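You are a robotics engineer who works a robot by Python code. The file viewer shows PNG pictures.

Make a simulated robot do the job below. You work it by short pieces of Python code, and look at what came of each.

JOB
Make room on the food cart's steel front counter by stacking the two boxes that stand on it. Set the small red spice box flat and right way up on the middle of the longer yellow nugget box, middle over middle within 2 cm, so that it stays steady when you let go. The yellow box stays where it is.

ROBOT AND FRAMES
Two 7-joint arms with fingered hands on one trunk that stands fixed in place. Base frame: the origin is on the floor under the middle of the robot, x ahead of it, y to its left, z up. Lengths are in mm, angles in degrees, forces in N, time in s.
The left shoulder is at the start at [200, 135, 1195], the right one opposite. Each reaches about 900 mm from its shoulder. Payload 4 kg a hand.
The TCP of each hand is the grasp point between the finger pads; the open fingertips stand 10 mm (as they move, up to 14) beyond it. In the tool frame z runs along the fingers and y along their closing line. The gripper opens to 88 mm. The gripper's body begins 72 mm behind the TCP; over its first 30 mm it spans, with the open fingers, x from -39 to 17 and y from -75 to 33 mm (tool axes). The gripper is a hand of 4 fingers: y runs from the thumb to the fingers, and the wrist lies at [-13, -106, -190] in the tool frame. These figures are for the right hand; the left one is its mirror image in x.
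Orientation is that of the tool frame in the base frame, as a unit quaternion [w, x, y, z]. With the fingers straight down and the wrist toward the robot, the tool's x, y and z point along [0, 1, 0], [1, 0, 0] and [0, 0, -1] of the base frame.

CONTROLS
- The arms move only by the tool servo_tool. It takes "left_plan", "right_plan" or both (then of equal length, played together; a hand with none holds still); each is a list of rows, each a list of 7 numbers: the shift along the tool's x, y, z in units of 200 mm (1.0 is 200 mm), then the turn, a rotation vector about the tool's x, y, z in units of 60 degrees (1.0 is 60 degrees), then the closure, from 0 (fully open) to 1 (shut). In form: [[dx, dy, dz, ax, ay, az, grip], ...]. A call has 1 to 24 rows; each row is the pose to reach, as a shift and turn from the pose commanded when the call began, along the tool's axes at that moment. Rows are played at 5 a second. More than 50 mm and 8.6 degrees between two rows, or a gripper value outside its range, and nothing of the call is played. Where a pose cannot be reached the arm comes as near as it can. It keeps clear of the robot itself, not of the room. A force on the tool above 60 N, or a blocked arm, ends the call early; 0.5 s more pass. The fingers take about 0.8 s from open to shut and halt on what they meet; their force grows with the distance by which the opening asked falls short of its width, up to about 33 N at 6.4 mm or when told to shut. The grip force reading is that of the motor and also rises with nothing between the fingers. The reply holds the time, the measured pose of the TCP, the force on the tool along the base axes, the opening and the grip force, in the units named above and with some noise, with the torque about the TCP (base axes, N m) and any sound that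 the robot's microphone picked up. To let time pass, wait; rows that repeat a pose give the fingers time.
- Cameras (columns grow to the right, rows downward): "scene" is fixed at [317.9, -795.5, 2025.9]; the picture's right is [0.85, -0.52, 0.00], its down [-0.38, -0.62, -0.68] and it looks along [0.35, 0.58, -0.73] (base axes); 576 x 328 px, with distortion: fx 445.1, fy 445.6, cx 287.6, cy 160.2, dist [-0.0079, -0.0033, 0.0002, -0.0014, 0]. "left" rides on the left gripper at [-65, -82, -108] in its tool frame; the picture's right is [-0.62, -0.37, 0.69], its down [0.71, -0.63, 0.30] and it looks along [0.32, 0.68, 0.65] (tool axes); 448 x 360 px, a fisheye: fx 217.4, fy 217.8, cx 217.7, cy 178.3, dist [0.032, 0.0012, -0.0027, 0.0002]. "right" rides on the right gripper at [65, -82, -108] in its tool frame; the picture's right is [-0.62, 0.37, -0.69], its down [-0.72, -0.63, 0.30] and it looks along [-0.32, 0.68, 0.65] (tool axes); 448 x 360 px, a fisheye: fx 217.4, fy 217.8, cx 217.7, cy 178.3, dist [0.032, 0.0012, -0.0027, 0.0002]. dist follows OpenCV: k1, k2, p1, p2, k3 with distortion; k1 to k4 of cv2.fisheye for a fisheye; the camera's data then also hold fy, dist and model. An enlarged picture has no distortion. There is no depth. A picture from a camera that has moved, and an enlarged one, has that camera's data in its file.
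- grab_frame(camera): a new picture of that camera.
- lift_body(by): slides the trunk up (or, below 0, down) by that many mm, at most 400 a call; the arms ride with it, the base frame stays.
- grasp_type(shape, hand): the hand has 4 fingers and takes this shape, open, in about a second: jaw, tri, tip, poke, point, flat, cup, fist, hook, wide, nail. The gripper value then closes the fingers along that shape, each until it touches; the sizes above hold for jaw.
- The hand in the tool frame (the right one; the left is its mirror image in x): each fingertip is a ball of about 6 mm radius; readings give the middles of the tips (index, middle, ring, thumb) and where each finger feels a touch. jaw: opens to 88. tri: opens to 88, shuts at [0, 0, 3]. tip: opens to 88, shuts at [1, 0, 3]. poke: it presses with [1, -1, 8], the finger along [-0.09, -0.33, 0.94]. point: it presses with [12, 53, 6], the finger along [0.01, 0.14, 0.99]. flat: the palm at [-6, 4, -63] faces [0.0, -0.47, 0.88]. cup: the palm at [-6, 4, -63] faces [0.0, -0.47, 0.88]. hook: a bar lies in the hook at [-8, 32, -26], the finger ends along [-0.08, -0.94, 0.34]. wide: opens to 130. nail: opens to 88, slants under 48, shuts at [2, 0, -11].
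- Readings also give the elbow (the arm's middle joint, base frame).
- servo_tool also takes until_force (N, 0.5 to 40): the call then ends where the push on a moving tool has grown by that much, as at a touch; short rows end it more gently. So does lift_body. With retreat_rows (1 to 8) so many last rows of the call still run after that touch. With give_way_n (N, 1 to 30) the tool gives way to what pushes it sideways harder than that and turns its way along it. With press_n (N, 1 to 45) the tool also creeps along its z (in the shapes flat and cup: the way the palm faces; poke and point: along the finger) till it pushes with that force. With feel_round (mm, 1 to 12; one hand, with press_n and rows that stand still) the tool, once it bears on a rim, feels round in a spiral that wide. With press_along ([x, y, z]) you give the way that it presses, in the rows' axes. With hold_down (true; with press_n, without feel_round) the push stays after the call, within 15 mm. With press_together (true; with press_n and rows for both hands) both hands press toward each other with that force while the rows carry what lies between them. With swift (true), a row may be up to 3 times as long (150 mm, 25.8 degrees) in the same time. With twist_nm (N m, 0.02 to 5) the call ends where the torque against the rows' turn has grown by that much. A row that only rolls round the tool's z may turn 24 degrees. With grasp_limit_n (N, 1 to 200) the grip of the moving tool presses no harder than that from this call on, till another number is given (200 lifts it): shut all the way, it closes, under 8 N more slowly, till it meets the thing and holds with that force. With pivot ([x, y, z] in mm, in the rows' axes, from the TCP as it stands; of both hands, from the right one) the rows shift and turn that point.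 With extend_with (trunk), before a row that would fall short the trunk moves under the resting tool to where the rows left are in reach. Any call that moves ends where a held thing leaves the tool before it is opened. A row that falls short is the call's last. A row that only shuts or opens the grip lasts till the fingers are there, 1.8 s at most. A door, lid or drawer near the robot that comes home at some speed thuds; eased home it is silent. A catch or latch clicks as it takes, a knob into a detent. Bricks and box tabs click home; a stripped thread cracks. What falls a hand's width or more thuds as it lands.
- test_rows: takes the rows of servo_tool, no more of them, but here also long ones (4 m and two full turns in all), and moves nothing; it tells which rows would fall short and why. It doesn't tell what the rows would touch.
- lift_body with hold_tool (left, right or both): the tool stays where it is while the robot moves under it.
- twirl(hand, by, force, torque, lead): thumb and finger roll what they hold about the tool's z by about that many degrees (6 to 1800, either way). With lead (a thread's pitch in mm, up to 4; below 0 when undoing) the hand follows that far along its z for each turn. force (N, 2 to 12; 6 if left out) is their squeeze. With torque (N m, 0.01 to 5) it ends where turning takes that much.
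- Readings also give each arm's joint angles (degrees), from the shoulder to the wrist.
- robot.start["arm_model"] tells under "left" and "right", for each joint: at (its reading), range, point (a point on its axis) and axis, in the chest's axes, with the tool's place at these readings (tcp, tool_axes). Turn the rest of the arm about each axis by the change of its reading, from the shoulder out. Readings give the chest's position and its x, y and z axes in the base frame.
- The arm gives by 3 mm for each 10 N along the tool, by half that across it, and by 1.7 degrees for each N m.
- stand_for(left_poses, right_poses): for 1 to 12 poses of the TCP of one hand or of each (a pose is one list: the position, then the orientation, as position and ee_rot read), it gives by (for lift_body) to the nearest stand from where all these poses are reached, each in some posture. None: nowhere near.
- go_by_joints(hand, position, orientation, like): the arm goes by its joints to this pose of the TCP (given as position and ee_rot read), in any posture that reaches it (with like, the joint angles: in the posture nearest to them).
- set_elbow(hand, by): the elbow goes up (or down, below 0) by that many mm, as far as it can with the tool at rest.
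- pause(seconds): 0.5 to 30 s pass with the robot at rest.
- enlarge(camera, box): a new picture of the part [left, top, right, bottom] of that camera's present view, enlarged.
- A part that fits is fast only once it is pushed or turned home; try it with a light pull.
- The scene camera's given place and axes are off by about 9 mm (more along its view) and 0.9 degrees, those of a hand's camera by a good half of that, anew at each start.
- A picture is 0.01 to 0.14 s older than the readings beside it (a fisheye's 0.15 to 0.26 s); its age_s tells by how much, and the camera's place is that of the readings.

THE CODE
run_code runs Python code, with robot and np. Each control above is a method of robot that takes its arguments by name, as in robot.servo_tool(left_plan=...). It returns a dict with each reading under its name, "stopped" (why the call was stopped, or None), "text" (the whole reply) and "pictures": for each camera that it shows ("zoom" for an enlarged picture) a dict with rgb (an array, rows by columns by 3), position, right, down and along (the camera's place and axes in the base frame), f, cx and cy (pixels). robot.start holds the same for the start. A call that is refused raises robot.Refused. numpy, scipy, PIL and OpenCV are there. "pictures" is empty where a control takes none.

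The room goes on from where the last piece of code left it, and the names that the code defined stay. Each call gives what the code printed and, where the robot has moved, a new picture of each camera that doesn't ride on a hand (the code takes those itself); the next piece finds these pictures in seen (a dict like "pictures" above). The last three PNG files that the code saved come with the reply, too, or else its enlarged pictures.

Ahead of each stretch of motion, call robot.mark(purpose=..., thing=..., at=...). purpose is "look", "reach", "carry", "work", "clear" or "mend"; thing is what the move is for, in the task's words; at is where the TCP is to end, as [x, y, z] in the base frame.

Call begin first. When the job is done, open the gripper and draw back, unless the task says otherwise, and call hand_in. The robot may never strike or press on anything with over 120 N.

Request:
begin()

```text
The code runs in /workdir/runs/start0.
t: 0.0
left_position: [536.7, 80.9, 1273.8]
left_ee_rot: [0.0, 0.707, 0.707, -0.001]
left_contact_force: [0.4, -0.7, -0.6]
left_wrist_torque: [-0.01, 0.01, 0.02]
left_width: 87.3
left_grip_force: 0.0
left_shape: jaw
left_fingertips: [[-5.2, 48.8, 2.6], [8.8, 50.0, 3.1], [22.4, 50.4, -0.1], [-0.8, -49.9, 0.9]]
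left_joint angles: [-2.1, -18.3, 6.2, 130.0, -6.2, 31.7, 12.8]
left_elbow: [122.4, 135.4, 1549.4]
right_position: [478.3, -384.4, 1264.8]
right_ee_rot: [0.0, 0.707, 0.707, 0.0]
right_contact_force: [0.0, -0.2, -0.4]
right_wrist_torque: [0.02, -0.04, 0.0]
right_width: 87.5
right_grip_force: 0.1
right_shape: jaw
right_fingertips: [[4.0, 49.1, 1.6], [-8.9, 50.4, 3.1], [-23.2, 49.7, 0.2], [-0.1, -51.0, 0.6]]
right_joint angles: [56.1, -4.7, -0.7, 119.7, 40.6, 50.4, -79.3]
right_elbow: [202.7, -140.2, 1555.6]
trunk travel left (down, up): [-650.0, 120.0]
chest position: [201.1, 1.5, 1193.8]
chest axes: [[1.0, -0.0002, -0.001], [0.0002, 1.0, 0.0002], [0.001, -0.0002, 1.0]]
at 0 s; pictures: scene
```

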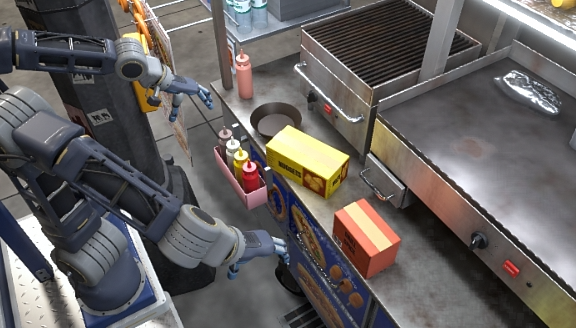

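```python
from PIL import Image
import json
print(robot.start.keys())
for k,v in robot.start['pictures'].items():
    print(k,{a:(b if a!='rgb' else b.shape) for a,b in v.items()})
Z1=robot.enlarge(camera='scene',box=[250,110,370,210])
Z2=robot.enlarge(camera='scene',box=[310,185,420,290])
print(Z1['text']);
for Z in (Z1,Z2):
    for k,v in Z['pictures'].items():
        print(k,{a:(b if a!='rgb' else b.shape) for a,b in v.items()})
L0=robot.grab_frame(camera='left'); R0=robot.grab_frame(camera='right')
for Z in (L0,R0):
    for k,v in Z['pictures'].items():
        print(k,{a:(b if a!='rgb' else b.shape) for a,b in v.items()})
Image.fromarray(Z1['pictures']['zoom']['rgb']).save('z1.png')
Image.fromarray(Z2['pictures']['zoom']['rgb']).save('z2.png')
Image.fromarray(np.hstack([L0['pictures']['left']['rgb'],R0['pictures']['right']['rgb']])).resize((1792,720),Image.LANCZOS).save('h.png')
print(robot.start['arm_model'])
```

```text
dict_keys(['stopped', 'text', 't', 'left_position', 'left_ee_rot', 'left_contact_force', 'left_wrist_torque', 'left_width', 'left_grip_force', 'left_shape', 'left_fingertips', 'left_joint angles', 'left_elbow', 'right_position', 'right_ee_rot', 'right_contact_force', 'right_wrist_torque', 'right_width', 'right_grip_force', 'right_shape', 'right_fingertips', 'right_joint angles', 'right_elbow', 'trunk travel left (down, up)', 'chest position', 'chest axes', 'pictures', 'arm_model'])
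scene {'position': array([ 317.9, -795.5, 2025.9]), 'right': array([ 0.8548, -0.519 ,  0.    ]), 'down': array([-0.3792, -0.6246, -0.6827]), 'along': array([ 0.3543,  0.5835, -0.7307]), 'f': 445.1, 'cx': 287.6, 'cy': 160.2, 'fy': 445.6, 'dist': array([-0.0079, -0.0033,  0.0002, -0.0014,  0.    ]), 'model': 'radial', 'age_s': 0.057, 'rgb': (328, 576, 3)}
right {'position': array([ 396.7, -318.5, 1374. ]), 'right': array([ 0.3693, -0.619 ,  0.6932]), 'down': array([-0.6302, -0.715 , -0.3027]), 'along': array([ 0.683 , -0.325 , -0.6542]), 'f': 217.4, 'cx': 217.7, 'cy': 178.3, 'fy': 217.8, 'dist': array([ 0.032 ,  0.0012, -0.0027,  0.0002]), 'model': 'fisheye', 'age_s': 0.214, 'rgb': (360, 448, 3)}
left {'position': array([ 453. ,   16.3, 1383.4]), 'right': array([-0.3696, -0.6188, -0.6931]), 'down': array([-0.6289,  0.7158, -0.3037]), 'along': array([ 0.6841,  0.3236, -0.6537]), 'f': 217.4, 'cx': 217.7, 'cy': 178.3, 'fy': 217.8, 'dist': array([ 0.032 ,  0.0012, -0.0027,  0.0002]), 'model': 'fisheye', 'age_s': 0.185, 'rgb': (360, 448, 3)}
3.26 times; it has an f, cx and cy of its own
zoom {'position': array([ 317.9, -795.5, 2025.9]), 'right': array([ 0.8548, -0.519 ,  0.    ]), 'down': array([-0.3792, -0.6246, -0.6827]), 'along': array([ 0.3543,  0.5835, -0.7307]), 'f': 1453.1, 'cx': 214.7, 'cy': 163.8, 'age_s': 0.057, 'rgb': (326, 576, 3)}
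zoom {'position': array([ 317.9, -795.5, 2025.9]), 'right': array([ 0.8548, -0.519 ,  0.    ]), 'down': array([-0.3792, -0.6246, -0.6827]), 'along': array([ 0.3543,  0.5835, -0.7307]), 'f': 1381.7, 'cx': 46.9, 'cy': -77.0, 'age_s': 0.057, 'rgb': (326, 576, 3)}
left {'position': array([ 453. ,   16.3, 1383.4]), 'right': array([-0.3696, -0.6188, -0.6931]), 'down': array([-0.6289,  0.7158, -0.3037]), 'along': array([ 0.6841,  0.3236, -0.6537]), 'f': 217.4, 'cx': 217.7, 'cy': 178.3, 'fy': 217.8, 'dist': array([ 0.032 ,  0.0012, -0.0027,  0.0002]), 'model': 'fisheye', 'age_s': 0.185, 'rgb': (360, 448, 3)}
right {'position': array([ 396.7, -318.5, 1374. ]), 'right': array([ 0.3693, -0.619 ,  0.6932]), 'down': array([-0.6302, -0.715 , -0.3027]), 'along': array([ 0.683 , -0.325 , -0.6542]), 'f': 217.4, 'cx': 217.7, 'cy': 178.3, 'fy': 217.8, 'dist': array([ 0.032 ,  0.0012, -0.0027,  0.0002]), 'model': 'fisheye', 'age_s': 0.214, 'rgb': (360, 448, 3)}
{'left': {'at': [-2.13, -18.3, 6.21, 129.95, -6.19, 31.75, 12.85], 'range': [[-124.0, 124.0], [-84.0, 118.0], [-147.0, 147.0], [2.0, 147.0], [-164.0, 164.0], [-115.0, 115.0], [-172.0, 172.0]], 'point': [[-1.0, 135.2, -149.6], [-1.2, 135.2, 0.4], [-35.2, 136.5, 103.1], [-79.8, 134.2, 354.1], [27.8, 119.1, 350.7], [228.2, 93.6, 270.4], [270.4, 93.6, 214.5]], 'axis': [[-0.001, 0.0002, 1.0], [0.0371, 0.9993, -0.0001], [0.3147, -0.0118, -0.9491], [0.1395, 0.9896, 0.0339], [-0.9218, 0.1172, 0.3695], [0.1776, 0.975, 0.1338], [-0.6026, 0.0003, 0.7981]], 'slides': [False, False, False, False, False, False, False], 'tcp': [334.3, 81.0, 80.7], 'tool_axes': [[0.0002, 1.0, -0.0002], [1.0, -0.0002, 0.0009], [0.0009, -0.0002, -1.0]]}, 'right': {'at': [56.06, -4.7, -0.73, 119.69, 40.58, 50.43, -79.28], 'range': [[-124.0, 124.0], [-84.0, 118.0], [-147.0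, 147.0], [2.0, 147.0], [-164.0, 164.0], [-115.0, 115.0], [-172.0, 172.0]], 'point': [[-1.0, -134.8, -149.5], [-1.2, -134.8, 0.5], [-6.2, -127.4, 108.2], [2.2, -141.1, 362.7], [61.6, -231.7, 353.1], [169.6, -396.5, 261.5], [211.7, -396.6, 205.5]], 'axis': [[0.001, -0.0002, -1.0], [0.8297, 0.5583, 0.0007], [-0.0467, 0.0682, 0.9966], [0.8367, 0.5477, 0.0018], [0.4972, -0.7582, -0.4219], [0.7849, 0.1859, 0.5911], [0.6017, -0.0012, -0.7987]], 'slides': [False, False, False, False, False, False, False], 'tcp': [275.5, -384.2, 71.6], 'tool_axes': [[0.0008, 1.0, -0.0008], [1.0, -0.0008, -0.0001], [-0.0001, -0.0008, -1.0]]}}
at 0 s; pictures: z1.png, z2.png, h.png
```

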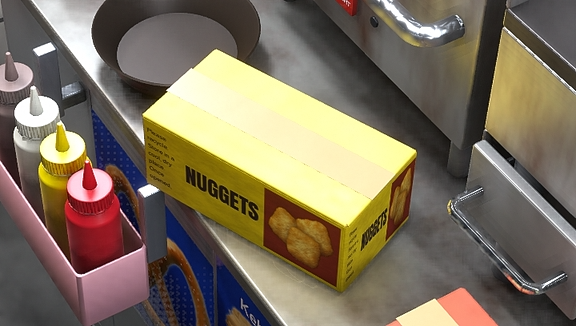

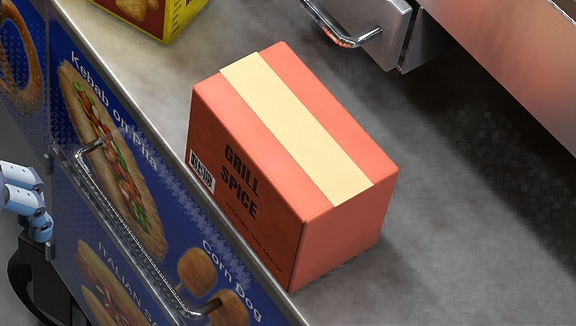

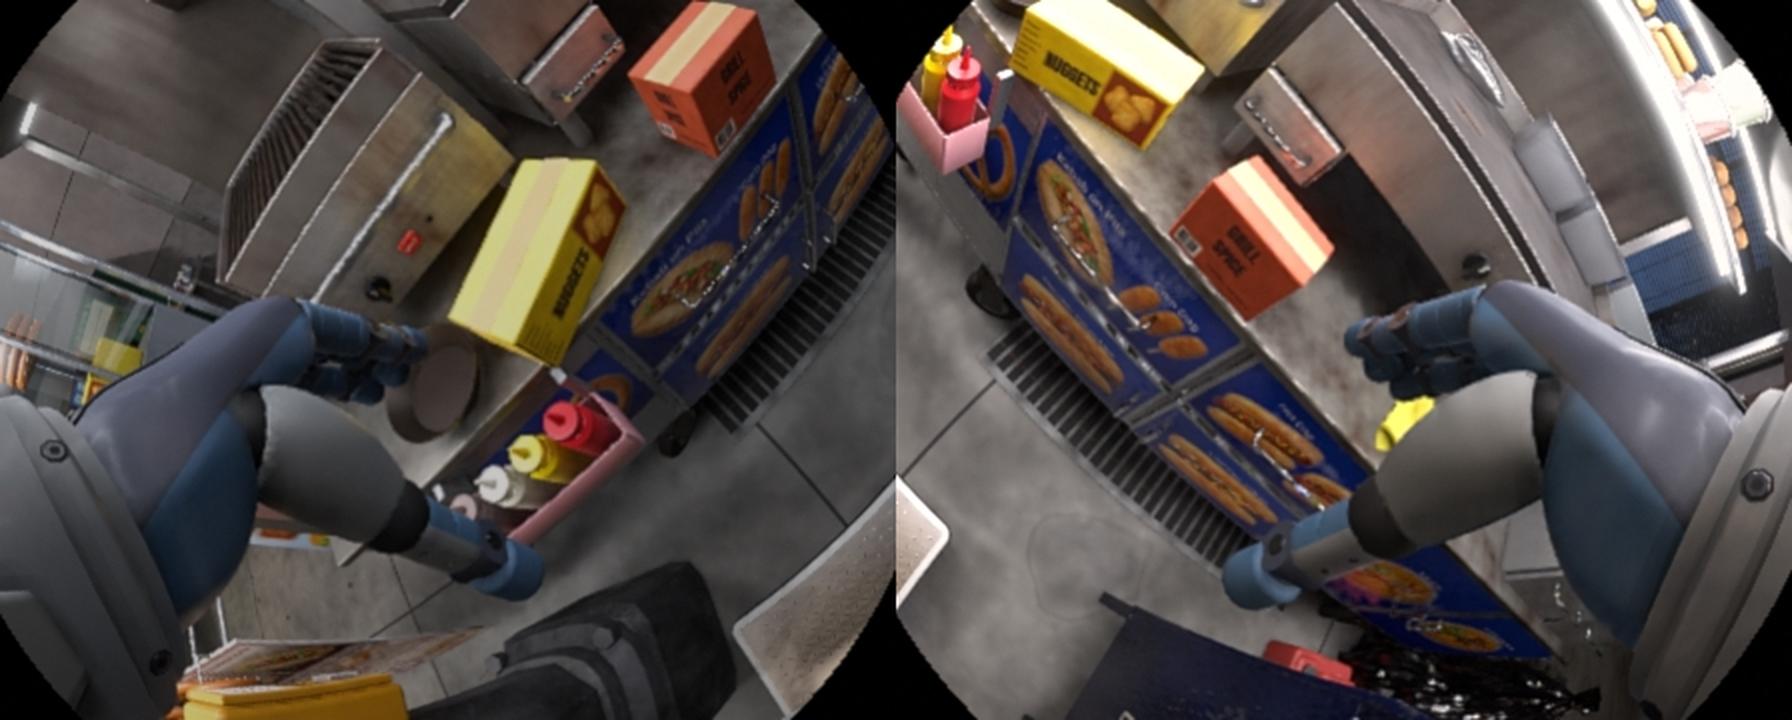

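```python
import cv2
from PIL import ImageDraw
def big(p,s=2,name=None):
    im=Image.fromarray(p['rgb']); im=im.resize((im.width*s,im.height*s),Image.BICUBIC)
    if name: im.save(name)
    return im
ZL1=robot.enlarge(camera='left',box=[305,0,400,90])['pictures']['zoom']
ZL2=robot.enlarge(camera='left',box=[215,70,325,190])['pictures']['zoom']
ZR1=robot.enlarge(camera='right',box=[125,70,230,170])['pictures']['zoom']
ZR2=robot.enlarge(camera='right',box=[45,0,165,85])['pictures']['zoom']
for Z in (ZL1,ZL2,ZR1,ZR2):
    print({a:(b if a!='rgb' else b.shape) for a,b in Z.items()})
ZS1=robot.enlarge(camera='scene',box=[258,120,358,204])['pictures']['zoom']
ZS2=robot.enlarge(camera='scene',box=[322,194,410,284])['pictures']['zoom']
def cat(ps,s,name):
    ims=[big(p,s) for p in ps]
    W=sum(i.width for i in ims);H=max(i.height for i in ims)
    o=Image.new('RGB',(W,H));x=0
    for i in ims: o.paste(i,(x,0)); x+=i.width
    o.save(name)
cat([ZL1,ZL2],2,'a.png');cat([ZR1,ZR2],2,'b.png');cat([ZS1,ZS2],2,'c.png')
print(ZS1['rgb'].shape)
```

```text
{'position': array([ 453. ,   16.3, 1383.4]), 'right': array([-0.3696, -0.6188, -0.6931]), 'down': array([-0.6289,  0.7158, -0.3037]), 'along': array([ 0.6841,  0.3236, -0.6537]), 'f': 263.7, 'cx': -117.8, 'cy': 565.4, 'age_s': 0.185, 'rgb': (448, 448, 3)}
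{'position': array([ 453. ,   16.3, 1383.4]), 'right': array([-0.3696, -0.6188, -0.6931]), 'down': array([-0.6289,  0.7158, -0.3037]), 'along': array([ 0.6841,  0.3236, -0.6537]), 'f': 695.7, 'cx': 26.2, 'cy': 407.3, 'age_s': 0.185, 'rgb': (448, 448, 3)}
{'position': array([ 396.7, -318.5, 1374. ]), 'right': array([ 0.3693, -0.619 ,  0.6932]), 'down': array([-0.6302, -0.715 , -0.3027]), 'along': array([ 0.683 , -0.325 , -0.6542]), 'f': 811.0, 'cx': 398.2, 'cy': 471.4, 'age_s': 0.214, 'rgb': (448, 448, 3)}
{'position': array([ 396.7, -318.5, 1374. ]), 'right': array([ 0.3693, -0.619 ,  0.6932]), 'down': array([-0.6302, -0.715 , -0.3027]), 'along': array([ 0.683 , -0.325 , -0.6542]), 'f': 403.7, 'cx': 553.5, 'cy': 602.5, 'age_s': 0.214, 'rgb': (448, 448, 3)}
(326, 576, 3)
at 0 s; pictures: a.png, b.png
```

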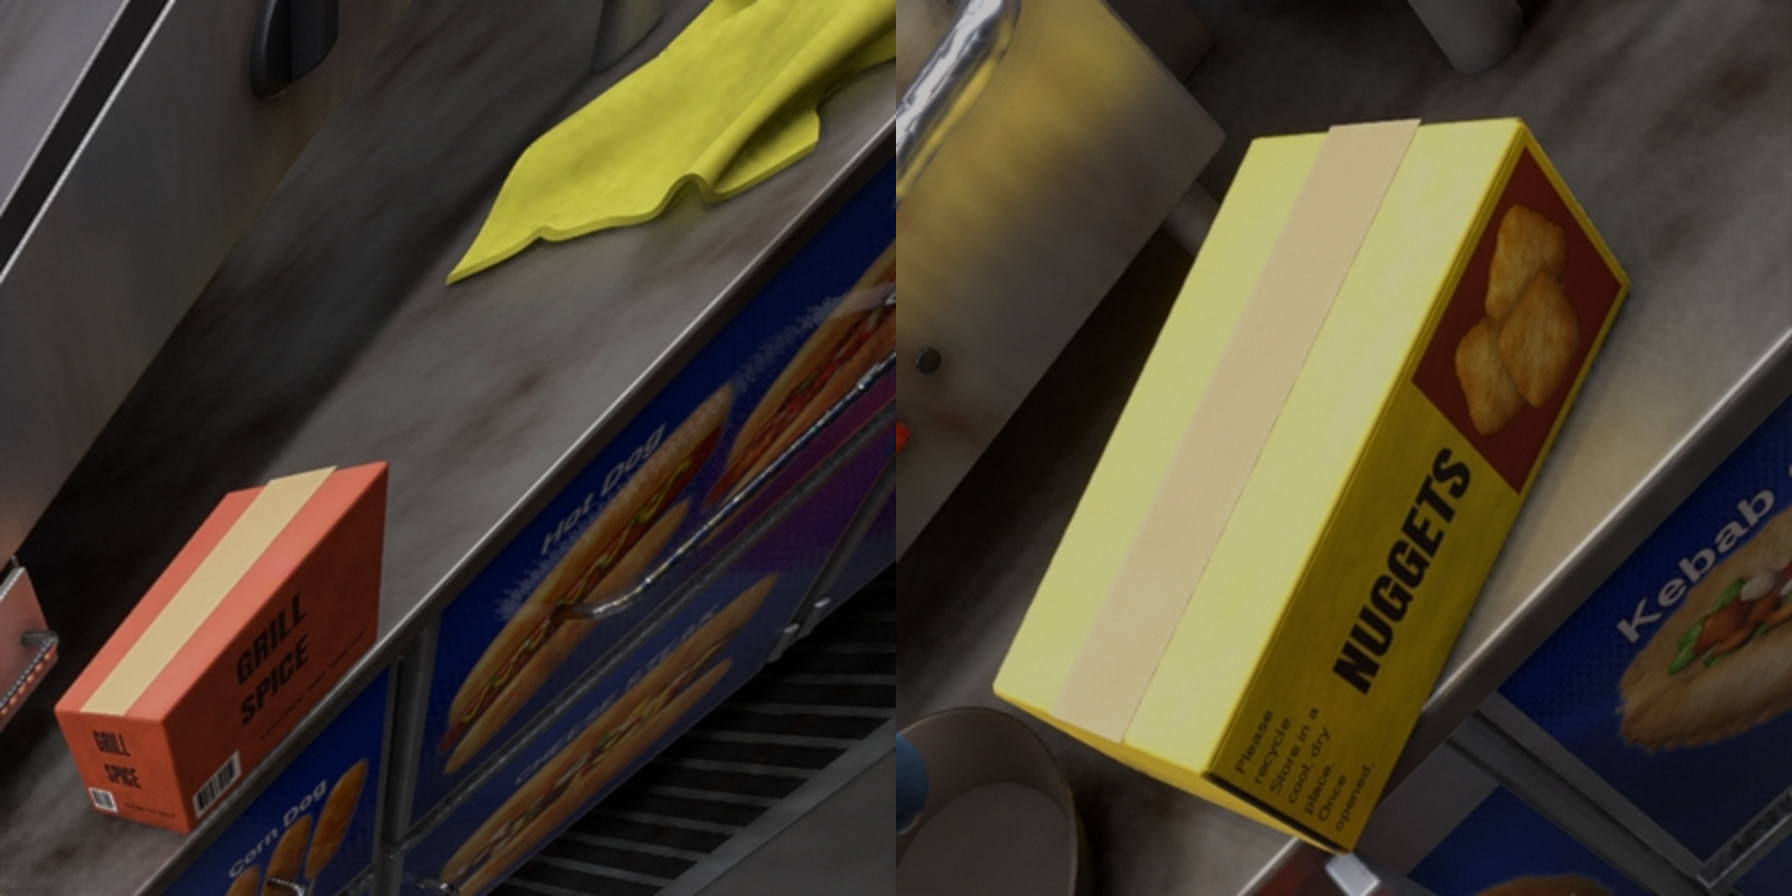

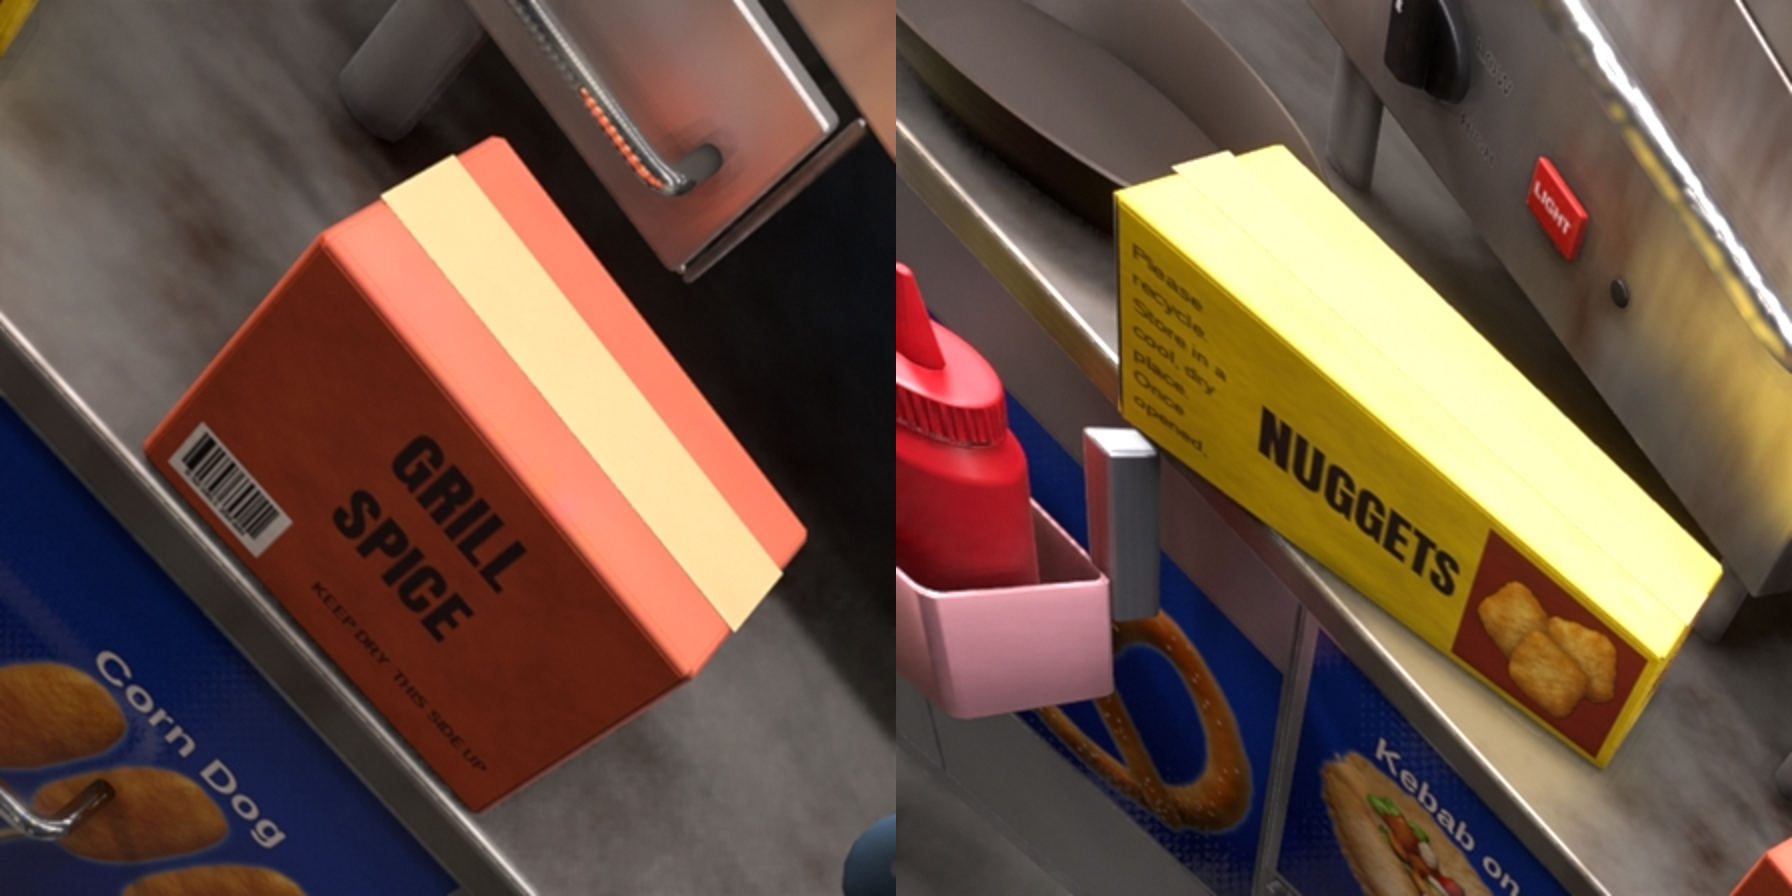

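View /workdir/runs/start0/c.png

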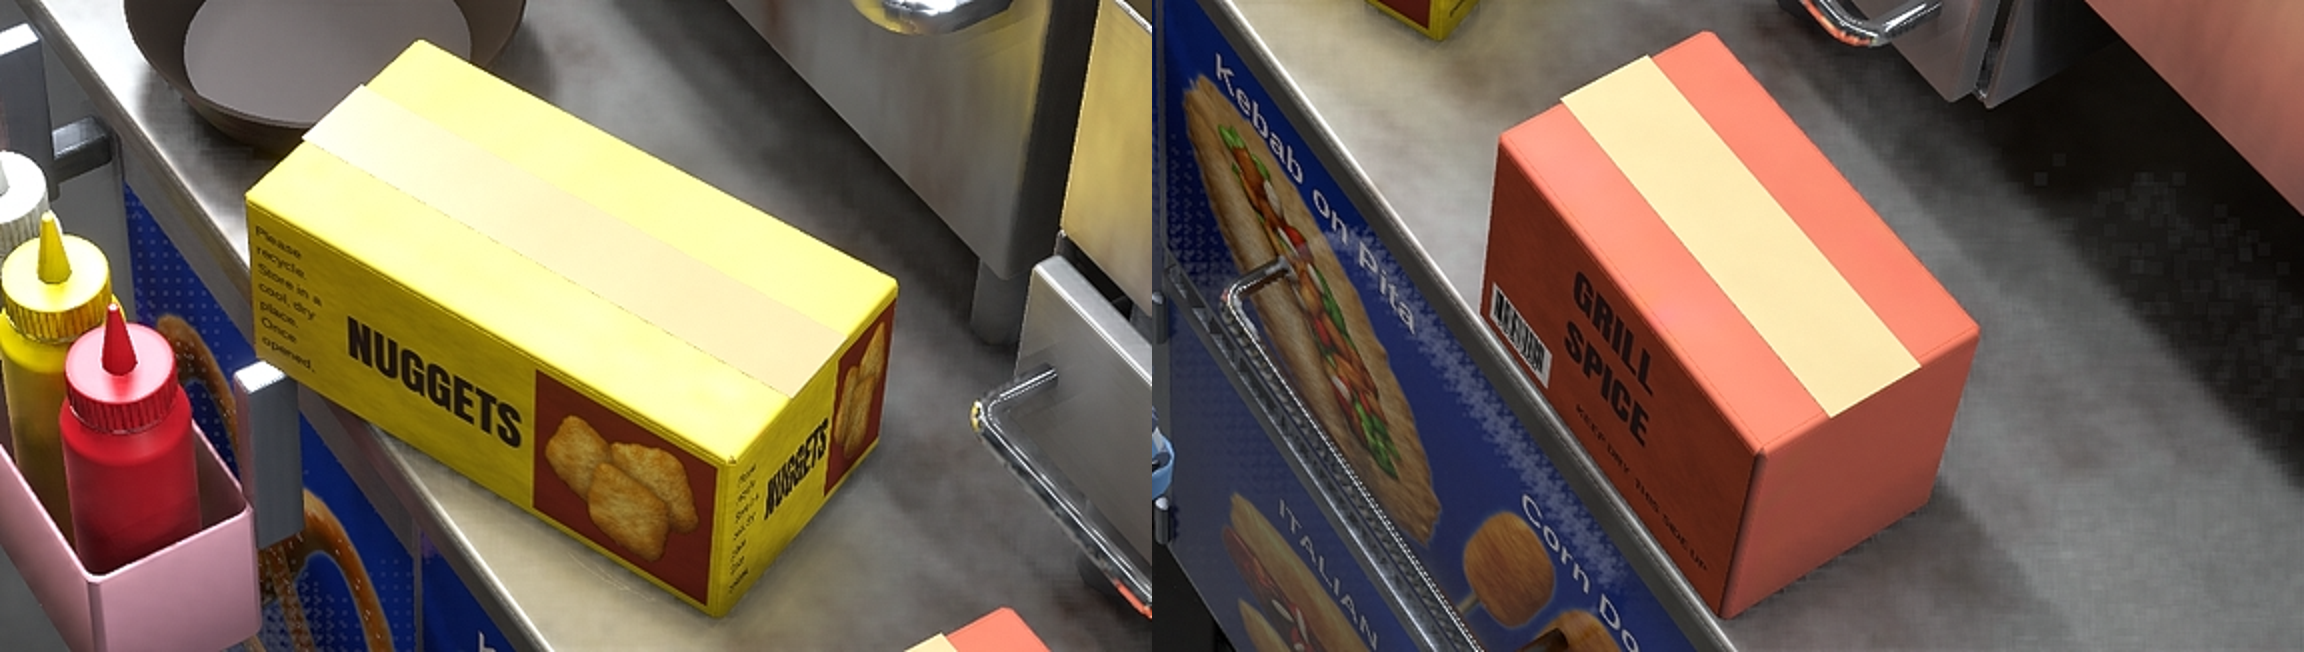

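```python
from scipy.optimize import least_squares
from scipy.spatial.transform import Rotation as Rot
obs=[]
def add(box,cam,Z,off,d,s=2):
    for k,(u,v) in d.items():
        obs.append((box,cam,Z,k,((u-off+0.5)/s-0.5,(v+0.5)/s-0.5)))
add('r','s',ZS2,1152,dict(TNL=(1499,137),TFL=(1708,29),TFR=(1981,331),TNR=(1758,452),BNR=(1722,620),BFR=(1929,503),BNL=(1480,312)))
add('r','l',ZL1,0,dict(TFL=(54,712),TNL=(162,720),TNR=(388,460),TFR=(227,492),BNL=(190,835),BNR=(377,645),BFL=(92,812)))
add('r','r',ZR1,0,dict(TNL=(321,238),TFL=(499,134),TFR=(809,535),TNR=(690,680),BNR=(478,815),BNL=(142,450)))
add('y','s',ZS1,0,dict(TNL=(246,196),TFL=(417,38),TFR=(899,283),TNR=(730,463),BNR=(718,619),BFR=(880,440),BNL=(251,355)))
add('y','l',ZL2,896,dict(TFR=(1253,138),TNR=(1520,117),TNL=(1207,775),TFL=(992,692),BNR=(1631,283),BNL=(1349,858)))
add('y','r',ZR2,896,dict(TNL=(1115,191),TFL=(1283,145),TFR=(1723,571),TNR=(1659,660),BNR=(1603,770),BNL=(1121,415)))
def corner(b,z0,k):
    cx,cy,yaw,w,l,h=b
    lx=(-.5 if k[1]=='N' else .5)*w; ly=(.5 if k[2]=='L' else -.5)*l
    c,s=np.cos(np.radians(yaw)),np.sin(np.radians(yaw))
    return np.array([cx+c*lx-s*ly,cy+s*lx+c*ly,z0+(h if k[0]=='T' else 0)])
def campose(Z,e=None):
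    R=np.array([Z['right'],Z['down'],Z['along']]).T; p=np.array(Z['position'],float)
    if e is not None:
        p=p+R@e[:3]; R=R@Rot.from_rotvec(np.radians(e[3:])).as_matrix()
    return p,R
def proj(Z,P,e=None):
    p,R=campose(Z,e); q=(np.asarray(P)-p)@R
    if Z.get('model')=='fisheye':
        r=np.hypot(q[...,0],q[...,1]); th=np.arctan2(r,q[...,2]); k=Z['dist']
        td=th*(1+k[0]*th**2+k[1]*th**4+k[2]*th**6+k[3]*th**8)
        return np.stack([Z['f']*td*q[...,0]/r+Z['cx'],Z['fy']*td*q[...,1]/r+Z['cy']],-1)
    return np.stack([Z['f']*q[...,0]/q[...,2]+Z['cx'],Z['f']*q[...,1]/q[...,2]+Z['cy']],-1)
def ray(Z,uv,e=None):
    p,R=campose(Z,e); d=R@np.array([(uv[0]-Z['cx'])/Z['f'],(uv[1]-Z['cy'])/Z['f'],1]); return p,d/np.linalg.norm(d)
def unpack(x): return dict(r=x[0:6],y=x[6:12]),x[12],dict(s=x[13:19],l=x[19:25],r=x[25:31])
def res(x,show=False):
    B,z0,E=unpack(x); out=[]
    for box,cam,Z,k,uv in obs:
        P=corner(B[box],z0,k); p,d=ray(Z,uv,E[cam]); r=(P-p)-((P-p)@d)*d
        if show: print(box,cam,k,r.round(1))
        out+=list(r/1.0)
    out+=list(E['s']/np.array([5,5,9,.55,.55,.55]))
    for c in 'lr': out+=list(E[c]/np.array([3,3,5,.35,.35,.35]))
    return np.array(out)
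x0=np.r_[700,-300,0,90,140,100,700,0,20,100,220,90,900,np.zeros(18)]
sol=least_squares(res,x0); B,z0,E=unpack(sol.x)
np.set_printoptions(suppress=True,precision=2,linewidth=160)
print(B,z0,E); res(sol.x,True)
print(np.sqrt(np.diag(np.linalg.inv(sol.jac.T@sol.jac)))[:13])
```

```text
{'r': array([ 824.78, -319.46,    0.16,   97.96,  158.23,  117.33]), 'y': array([848.11,  12.32,  22.05, 118.12, 238.5 ,  96.2 ])} 930.5745280809342 {'s': array([-2.91,  2.64, -0.53, -0.15, -0.94, -0.01]), 'l': array([-1.39, -1.94, -1.85,  0.3 ,  0.24,  0.19]), 'r': array([-1.47, -0.18,  1.75,  0.24, -0.2 , -0.25])}
r s TNL [-0.5  0.6  0.1]
r s TFL [0.1 0.2 0.2]
r s TFR [0.3 0.  0.2]
r s TNR [ 0.2 -1.7 -0.6]
r s BNR [-0.4 -0.5 -0.3]
r s BFR [0.2 1.1 0.5]
r s BNL [-0.5  0.7  0.1]
r l TFL [ 0.8 -0.7  1.5]
r l TNL [0.6 0.3 0.3]
r l TNR [-0.7 -0.  -0.7]
r l TFR [-0.5  0.7 -1.5]
r l BNL [0.5 0.4 0.1]
r l BNR [ 1.3 -0.7  1.5]
r l BFL [-1.  -1.4 -0.2]
r r TNL [ 0.4 -0.1  0.4]
r r TFL [ 0.1 -0.3  0.1]
r r TFR [-0.   0.5 -0.1]
r r TNR [0.1 0.1 0.1]
r r BNR [-0.5  0.6 -0.6]
r r BNL [-0.4  0.1 -0.3]
y s TNL [-1.   0.5  0. ]
y s TFL [ 0.8 -0.5  0. ]
y s TFR [-0.1  0.6  0.4]
y s TNR [ 0.4 -0.5 -0.1]
y s BNR [-0.  -0.5 -0.3]
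y s BFR [-0.9  0.6 -0.2]
y s BNL [ 1.2 -0.7 -0.1]
y l TFR [-0.6  0.3 -0.9]
y l TNR [-0.9  0.1 -1. ]
y l TNL [0.3 1.  0.5]
y l TFL [ 0.4 -0.1  0.4]
y l BNR [-0.1 -0.1 -0. ]
y l BNL [0.1 0.1 0.1]
y r TNL [-0.2 -0.5 -0.8]
y r TFL [-0.7  0.4 -0.4]
y r TFR [0.4 0.4 0.9]
y r TNR [ 1.4 -1.4  1. ]
y r BNR [-0.5  0.2 -0.4]
y r BNL [0.1 0.  0. ]
[4.91 2.89 0.29 1.06 1.47 1.29 5.32 3.38 0.27 1.32 2.19 1.08 5.8 ]
at 0 s; pictures: none, as the robot has not moved
```

```python
def tri(rays):
    A=np.zeros((3,3));b=np.zeros(3)
    for p,d in rays:
        M=np.eye(3)-np.outer(d,d);A+=M;b+=M@p
    P=np.linalg.solve(A,b); return P,[np.linalg.norm((P-p)-((P-p)@d)*d).round(1) for p,d in rays]
def rayf(Z,uv,e=None):
    p,R=campose(Z,e)
    K=np.array([[Z['f'],0,Z['cx']],[0,Z.get('fy',Z['f']),Z['cy']],[0,0,1.]])
    pts=np.array([[uv]],float)
    if Z.get('model')=='fisheye': q=cv2.fisheye.undistortPoints(pts,K,np.array(Z['dist']))[0,0]
    elif Z.get('model')=='radial': q=cv2.undistortPoints(pts,K,np.array(Z['dist']))[0,0]
    else: q=np.array([(uv[0]-Z['cx'])/Z['f'],(uv[1]-Z['cy'])/Z['f']])
    d=R@np.r_[q,1]; return p,d/np.linalg.norm(d)
S0=robot.start['pictures']['scene'];Lp=L0['pictures']['left'];Rp=R0['pictures']['right']
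print('drawer corner',tri([ray(ZS2,((1985-1152)/2,105/2),E['s']),ray(ZR1,(688/2,282/2),E['r'])]))
print('drawer handle end',tri([ray(ZS2,((1870-1152)/2,38/2),E['s']),ray(ZR1,(675/2,185/2),E['r'])]))
print('light',tri([rayf(S0,(327,107),E['s']),rayf(Lp,(409/2,242/2),E['l']),ray(ZR2,((1557-896)/2,208/2),E['r'])]))
print('grill handle end',tri([rayf(S0,(358,119),E['s']),rayf(Lp,(442/2,120/2),E['l'])]))
print('griddle knob',tri([rayf(S0,(478,241),E['s']),rayf(Rp,((1476-896)/2,266/2),E['r'])]))
print('griddle top corner',tri([rayf(S0,(377,113),E['s']),rayf(Rp,((1340-896)/2,2/2),E['r'])]))
print('ketchup tip',tri([ray(ZS1,(112/2,303/2),E['s']),rayf(Rp,((966-896)/2,50/2),E['r'])]))
big(S0,3,'a.png')
G=robot.enlarge(camera='right',box=[200,110,448,340])['pictures']['zoom']; big(G,2,'b.png')
G2=robot.enlarge(camera='scene',box=[200,205,310,300])['pictures']['zoom']; big(G2,2,'c.png')
```

```text
drawer corner (array([ 959.41, -308.75, 1016.85]), [np.float64(0.6), np.float64(0.6)])
drawer handle end (array([ 913.72, -284.31, 1063.72]), [np.float64(0.3), np.float64(0.3)])
light (array([ 994.47,  116.8 , 1058.44]), [np.float64(4.1), np.float64(1.7), np.float64(3.7)])
grill handle end (array([ 987.6 ,  -47.32, 1139.77]), [np.float64(0.5), np.float64(0.5)])
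griddle knob (array([ 950.64, -538.87, 1168.8 ]), [np.float64(1.1), np.float64(1.1)])
griddle top corner (array([ 971.71, -140.88, 1233.68]), [np.float64(5.0), np.float64(5.0)])
ketchup tip (array([712.02, 160.63, 927.34]), [np.float64(1.0), np.float64(1.0)])
at 0 s; pictures: a.png, b.png, c.png
```

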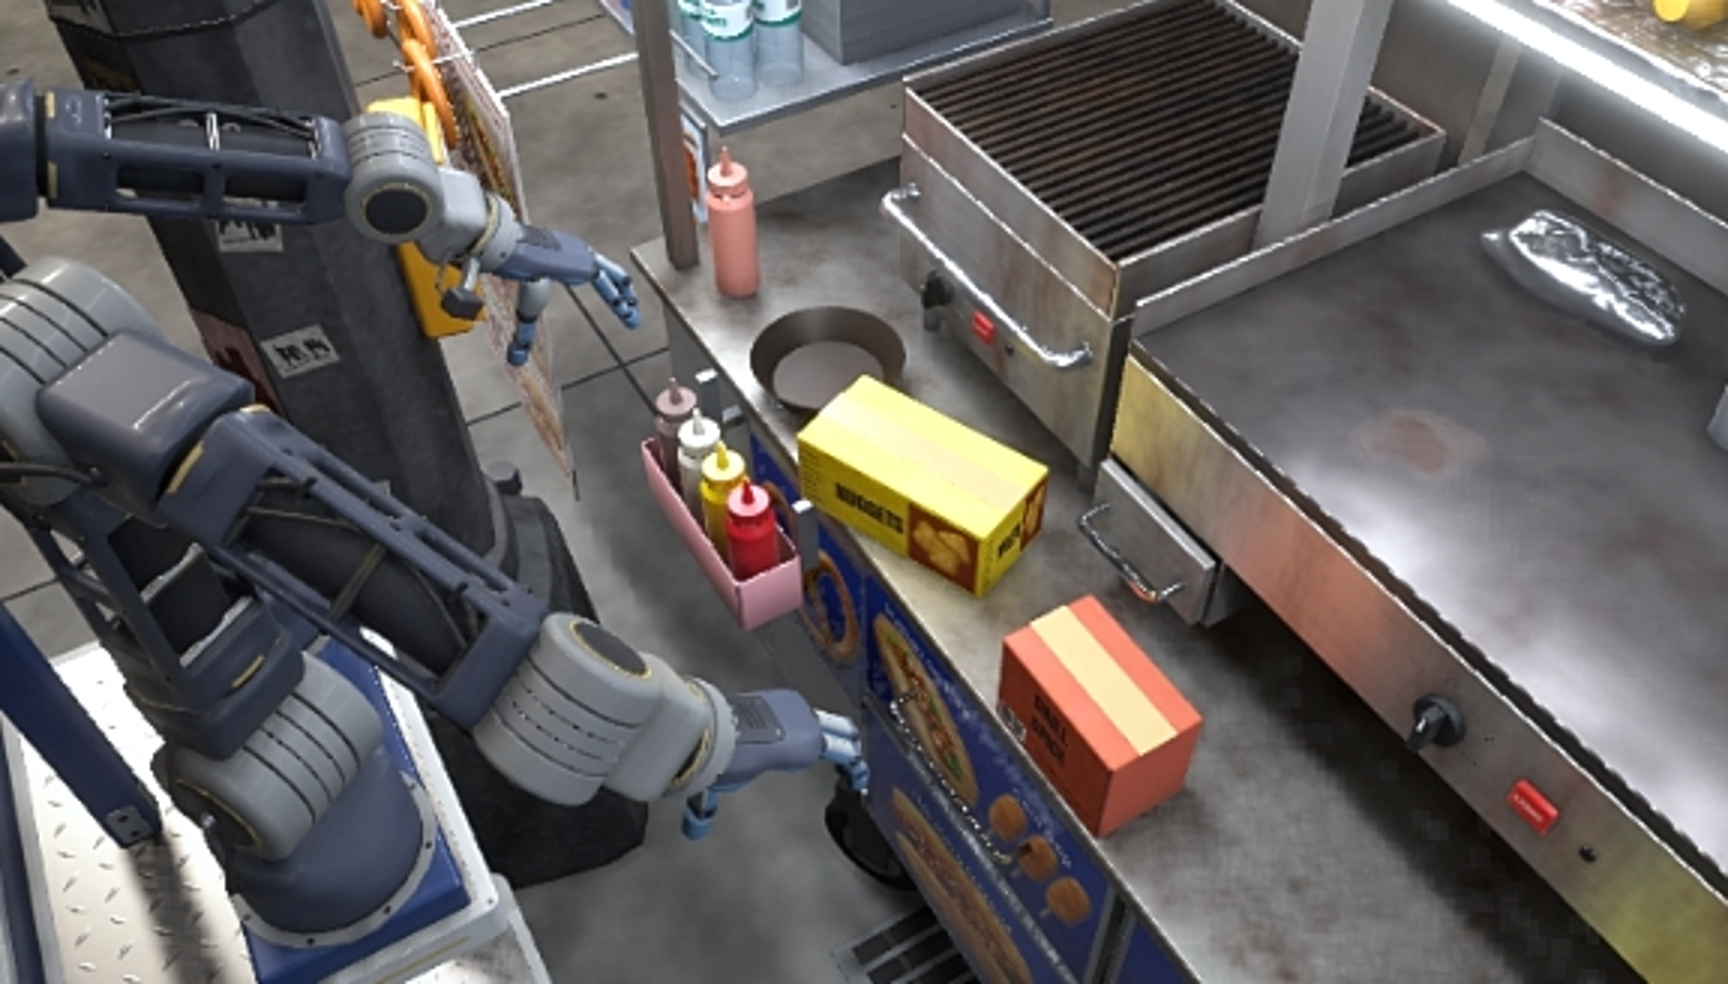

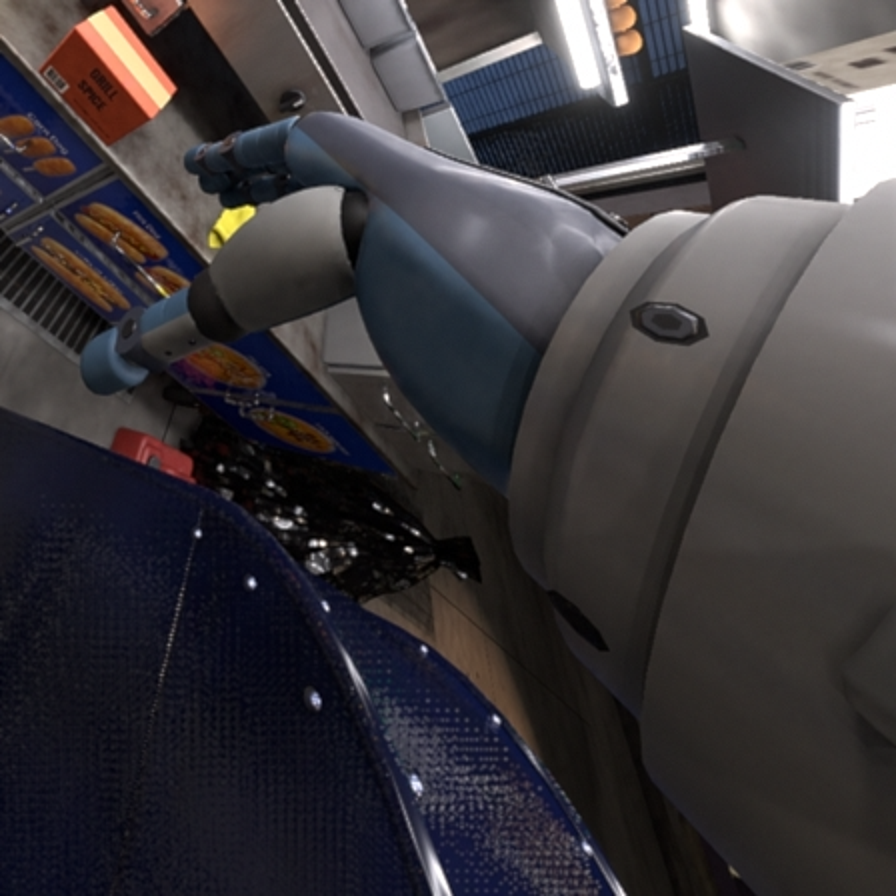

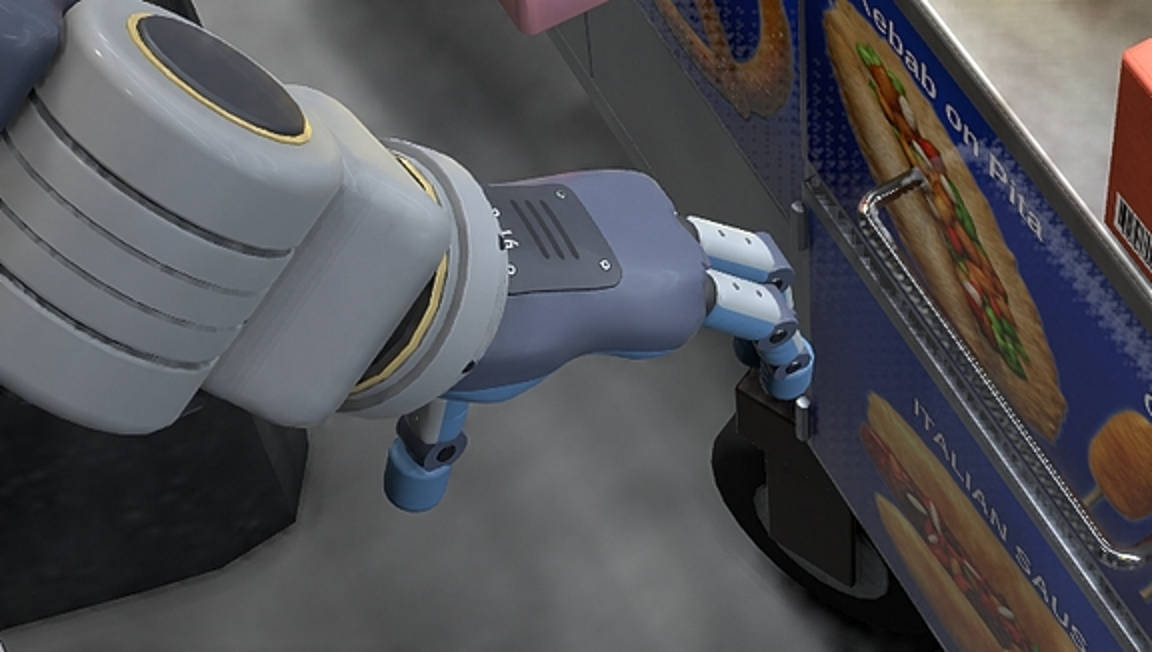

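```python
def plane(Z,a,b,e):
    p,d1=rayf(Z,a,e);_,d2=rayf(Z,b,e);n=np.cross(d1,d2);return p,n/np.linalg.norm(n)
ZH=robot.enlarge(camera='scene',box=[285,50,375,135])['pictures']['zoom']
ZHL=robot.enlarge(camera='left',box=[145,45,245,155])['pictures']['zoom']
cat([ZH,ZHL],2,'a.png')
pp,n=plane(S0,(300/1,72),(350,118),E['s'])
for uv in [(420/2,148/2),(380/2,205/2),(335/2,265/2)]:
    p,d=rayf(Lp,uv,E['l']);t=((pp-p)@n)/(d@n);print(p+t*d)
def q2R(q): return Rot.from_quat([q[1],q[2],q[3],q[0]])
R_down=Rot.from_matrix(np.array([[0,1,0],[1,0,0],[0,0,-1.]]).T)
def Ryaw(y): return Rot.from_euler('z',y,degrees=True)*R_down
cmd=dict(p=np.array(robot.start['right_position'],float),R=q2R(robot.start['right_ee_rot']))
def rows_of(poses,base=None):
    b=base or cmd; out=[]
    for p,R,g in poses:
        out.append([*(b['R'].inv().apply(np.array(p)-b['p'])/200),*((b['R'].inv()*R).as_rotvec(degrees=True)/60),g])
    return [[float(v) for v in r] for r in out]
T=[([700,-330,1180],Ryaw(0),0),([825,-315,1100],Ryaw(0),0),([825,-315,1015],Ryaw(0),0),([815,-315,1140],Ryaw(0),0),([820,-150,1150],Ryaw(10),0),([848,15,1140],Ryaw(22),0),([848,15,1111],Ryaw(22),0),([848,15,1180],Ryaw(22),0),([720,-120,1250],Ryaw(10),0)]
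print(robot.test_rows(right_plan=rows_of(T))['text'])
```

```text
[ 958.78    0.44 1152.88]
[ 960.54   87.94 1147.81]
[ 954.66  184.95 1152.47]
every row is in reach
right fingertips at the last pose, as now bent (base frame): [[766.0, -107.0, 1249.0], [769.0, -120.0, 1248.0], [772.0, -134.0, 1251.0], [669.0, -129.0, 1250.0]]
at 0 s; pictures: scene
```

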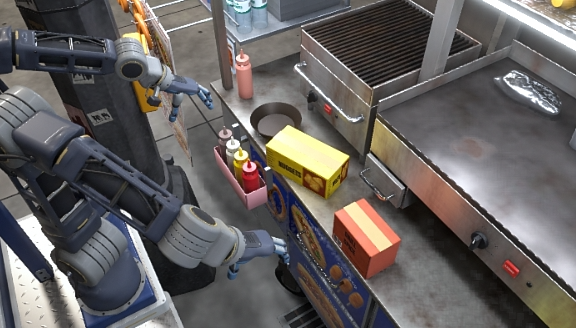

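```python
from scipy.interpolate import CubicSpline
def bez(ctrl,n,ease=True):
    ctrl=np.array(ctrl,float)
    from math import comb
    u=np.linspace(0,1,400);m=len(ctrl)-1
    P=sum(comb(m,i)*((u**i)*(1-u)**(m-i))[:,None]*ctrl[i] for i in range(m+1))
    s=np.r_[0,np.cumsum(np.linalg.norm(np.diff(P,axis=0),axis=1))]
    t=np.arange(1,n+1)/n
    f=0.25*t+0.75*(1-np.cos(np.pi*t))/2 if ease else t
    return np.array([np.interp(f*s[-1],s,P[:,k]) for k in range(3)]).T,f
def go(poses,**kw):
    rows=rows_of(poses)
    r=robot.servo_tool(right_plan=rows,**kw)
    if r['stopped'] is None: cmd['p']=np.array(poses[-1][0],float);cmd['R']=poses[-1][1]
    else: cmd['p']=np.array(r['right_position'],float);cmd['R']=q2R(r['right_ee_rot'])
    print('\n'.join(l for l in r['text'].split('\n') if not l.startswith('left_')))
    return r
robot.mark(purpose='reach',thing='small red spice box',at=[823,-315,1095])
r=robot.grasp_type(shape='wide',hand='right')
print(r['right_position'],r['right_fingertips'],r['right_width'])
P,f=bez([cmd['p'],[700,-335,1235],[815,-315,1175],[823,-315,1095]],13)
print(np.linalg.norm(np.diff(np.vstack([cmd['p'],P]),axis=0),axis=1))
r=go([(p,Ryaw(0),0) for p in P])
R1=robot.grab_frame(camera='right')['pictures']['right']
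big(R1,3,'a.png')
ZS3=robot.enlarge(camera='scene',box=[300,160,430,290])['pictures']['zoom'];big(ZS3,2,'b.png')
```

```text
[478.7, -383.9, 1265.1] [[4.8, 68.7, -10.9], [-8.9, 70.0, -11.5], [-22.2, 67.3, -11.7], [0.5, -71.2, -11.8]] 126.0
[12.46 21.2  29.18 35.92 41.04 44.23 45.31 44.22 41.   35.86 29.1  21.16 12.44]
t: 4.5
right_position: [820.9, -314.7, 1094.8]
right_ee_rot: [-0.001, 0.707, 0.707, -0.001]
right_contact_force: [-0.3, 1.3, -0.5]
right_wrist_torque: [-0.01, 0.02, -0.03]
right_width: 129.7
right_grip_force: 0.0
right_shape: wide
right_fingertips: [[5.9, 70.1, -12.1], [-8.6, 70.6, -10.9], [-22.8, 71.4, -14.1], [-0.1, -71.3, -12.8]]
right_joint angles: [24.6, 41.6, 6.4, 83.7, 22.8, 21.5, -39.9]
right_elbow: [444.1, -241.0, 1440.9]
right joints allow a turn about the tool's z of: [120.0, -80.0]
trunk travel left (down, up): [-650.0, 120.0]
chest position: [201.5, 1.5, 1193.8]
chest axes: [[1.0, 0.0, -0.0013], [0.0, 1.0, 0.0002], [0.0013, -0.0002, 1.0]]
at 4 s; pictures: scene, a.png, b.png
```

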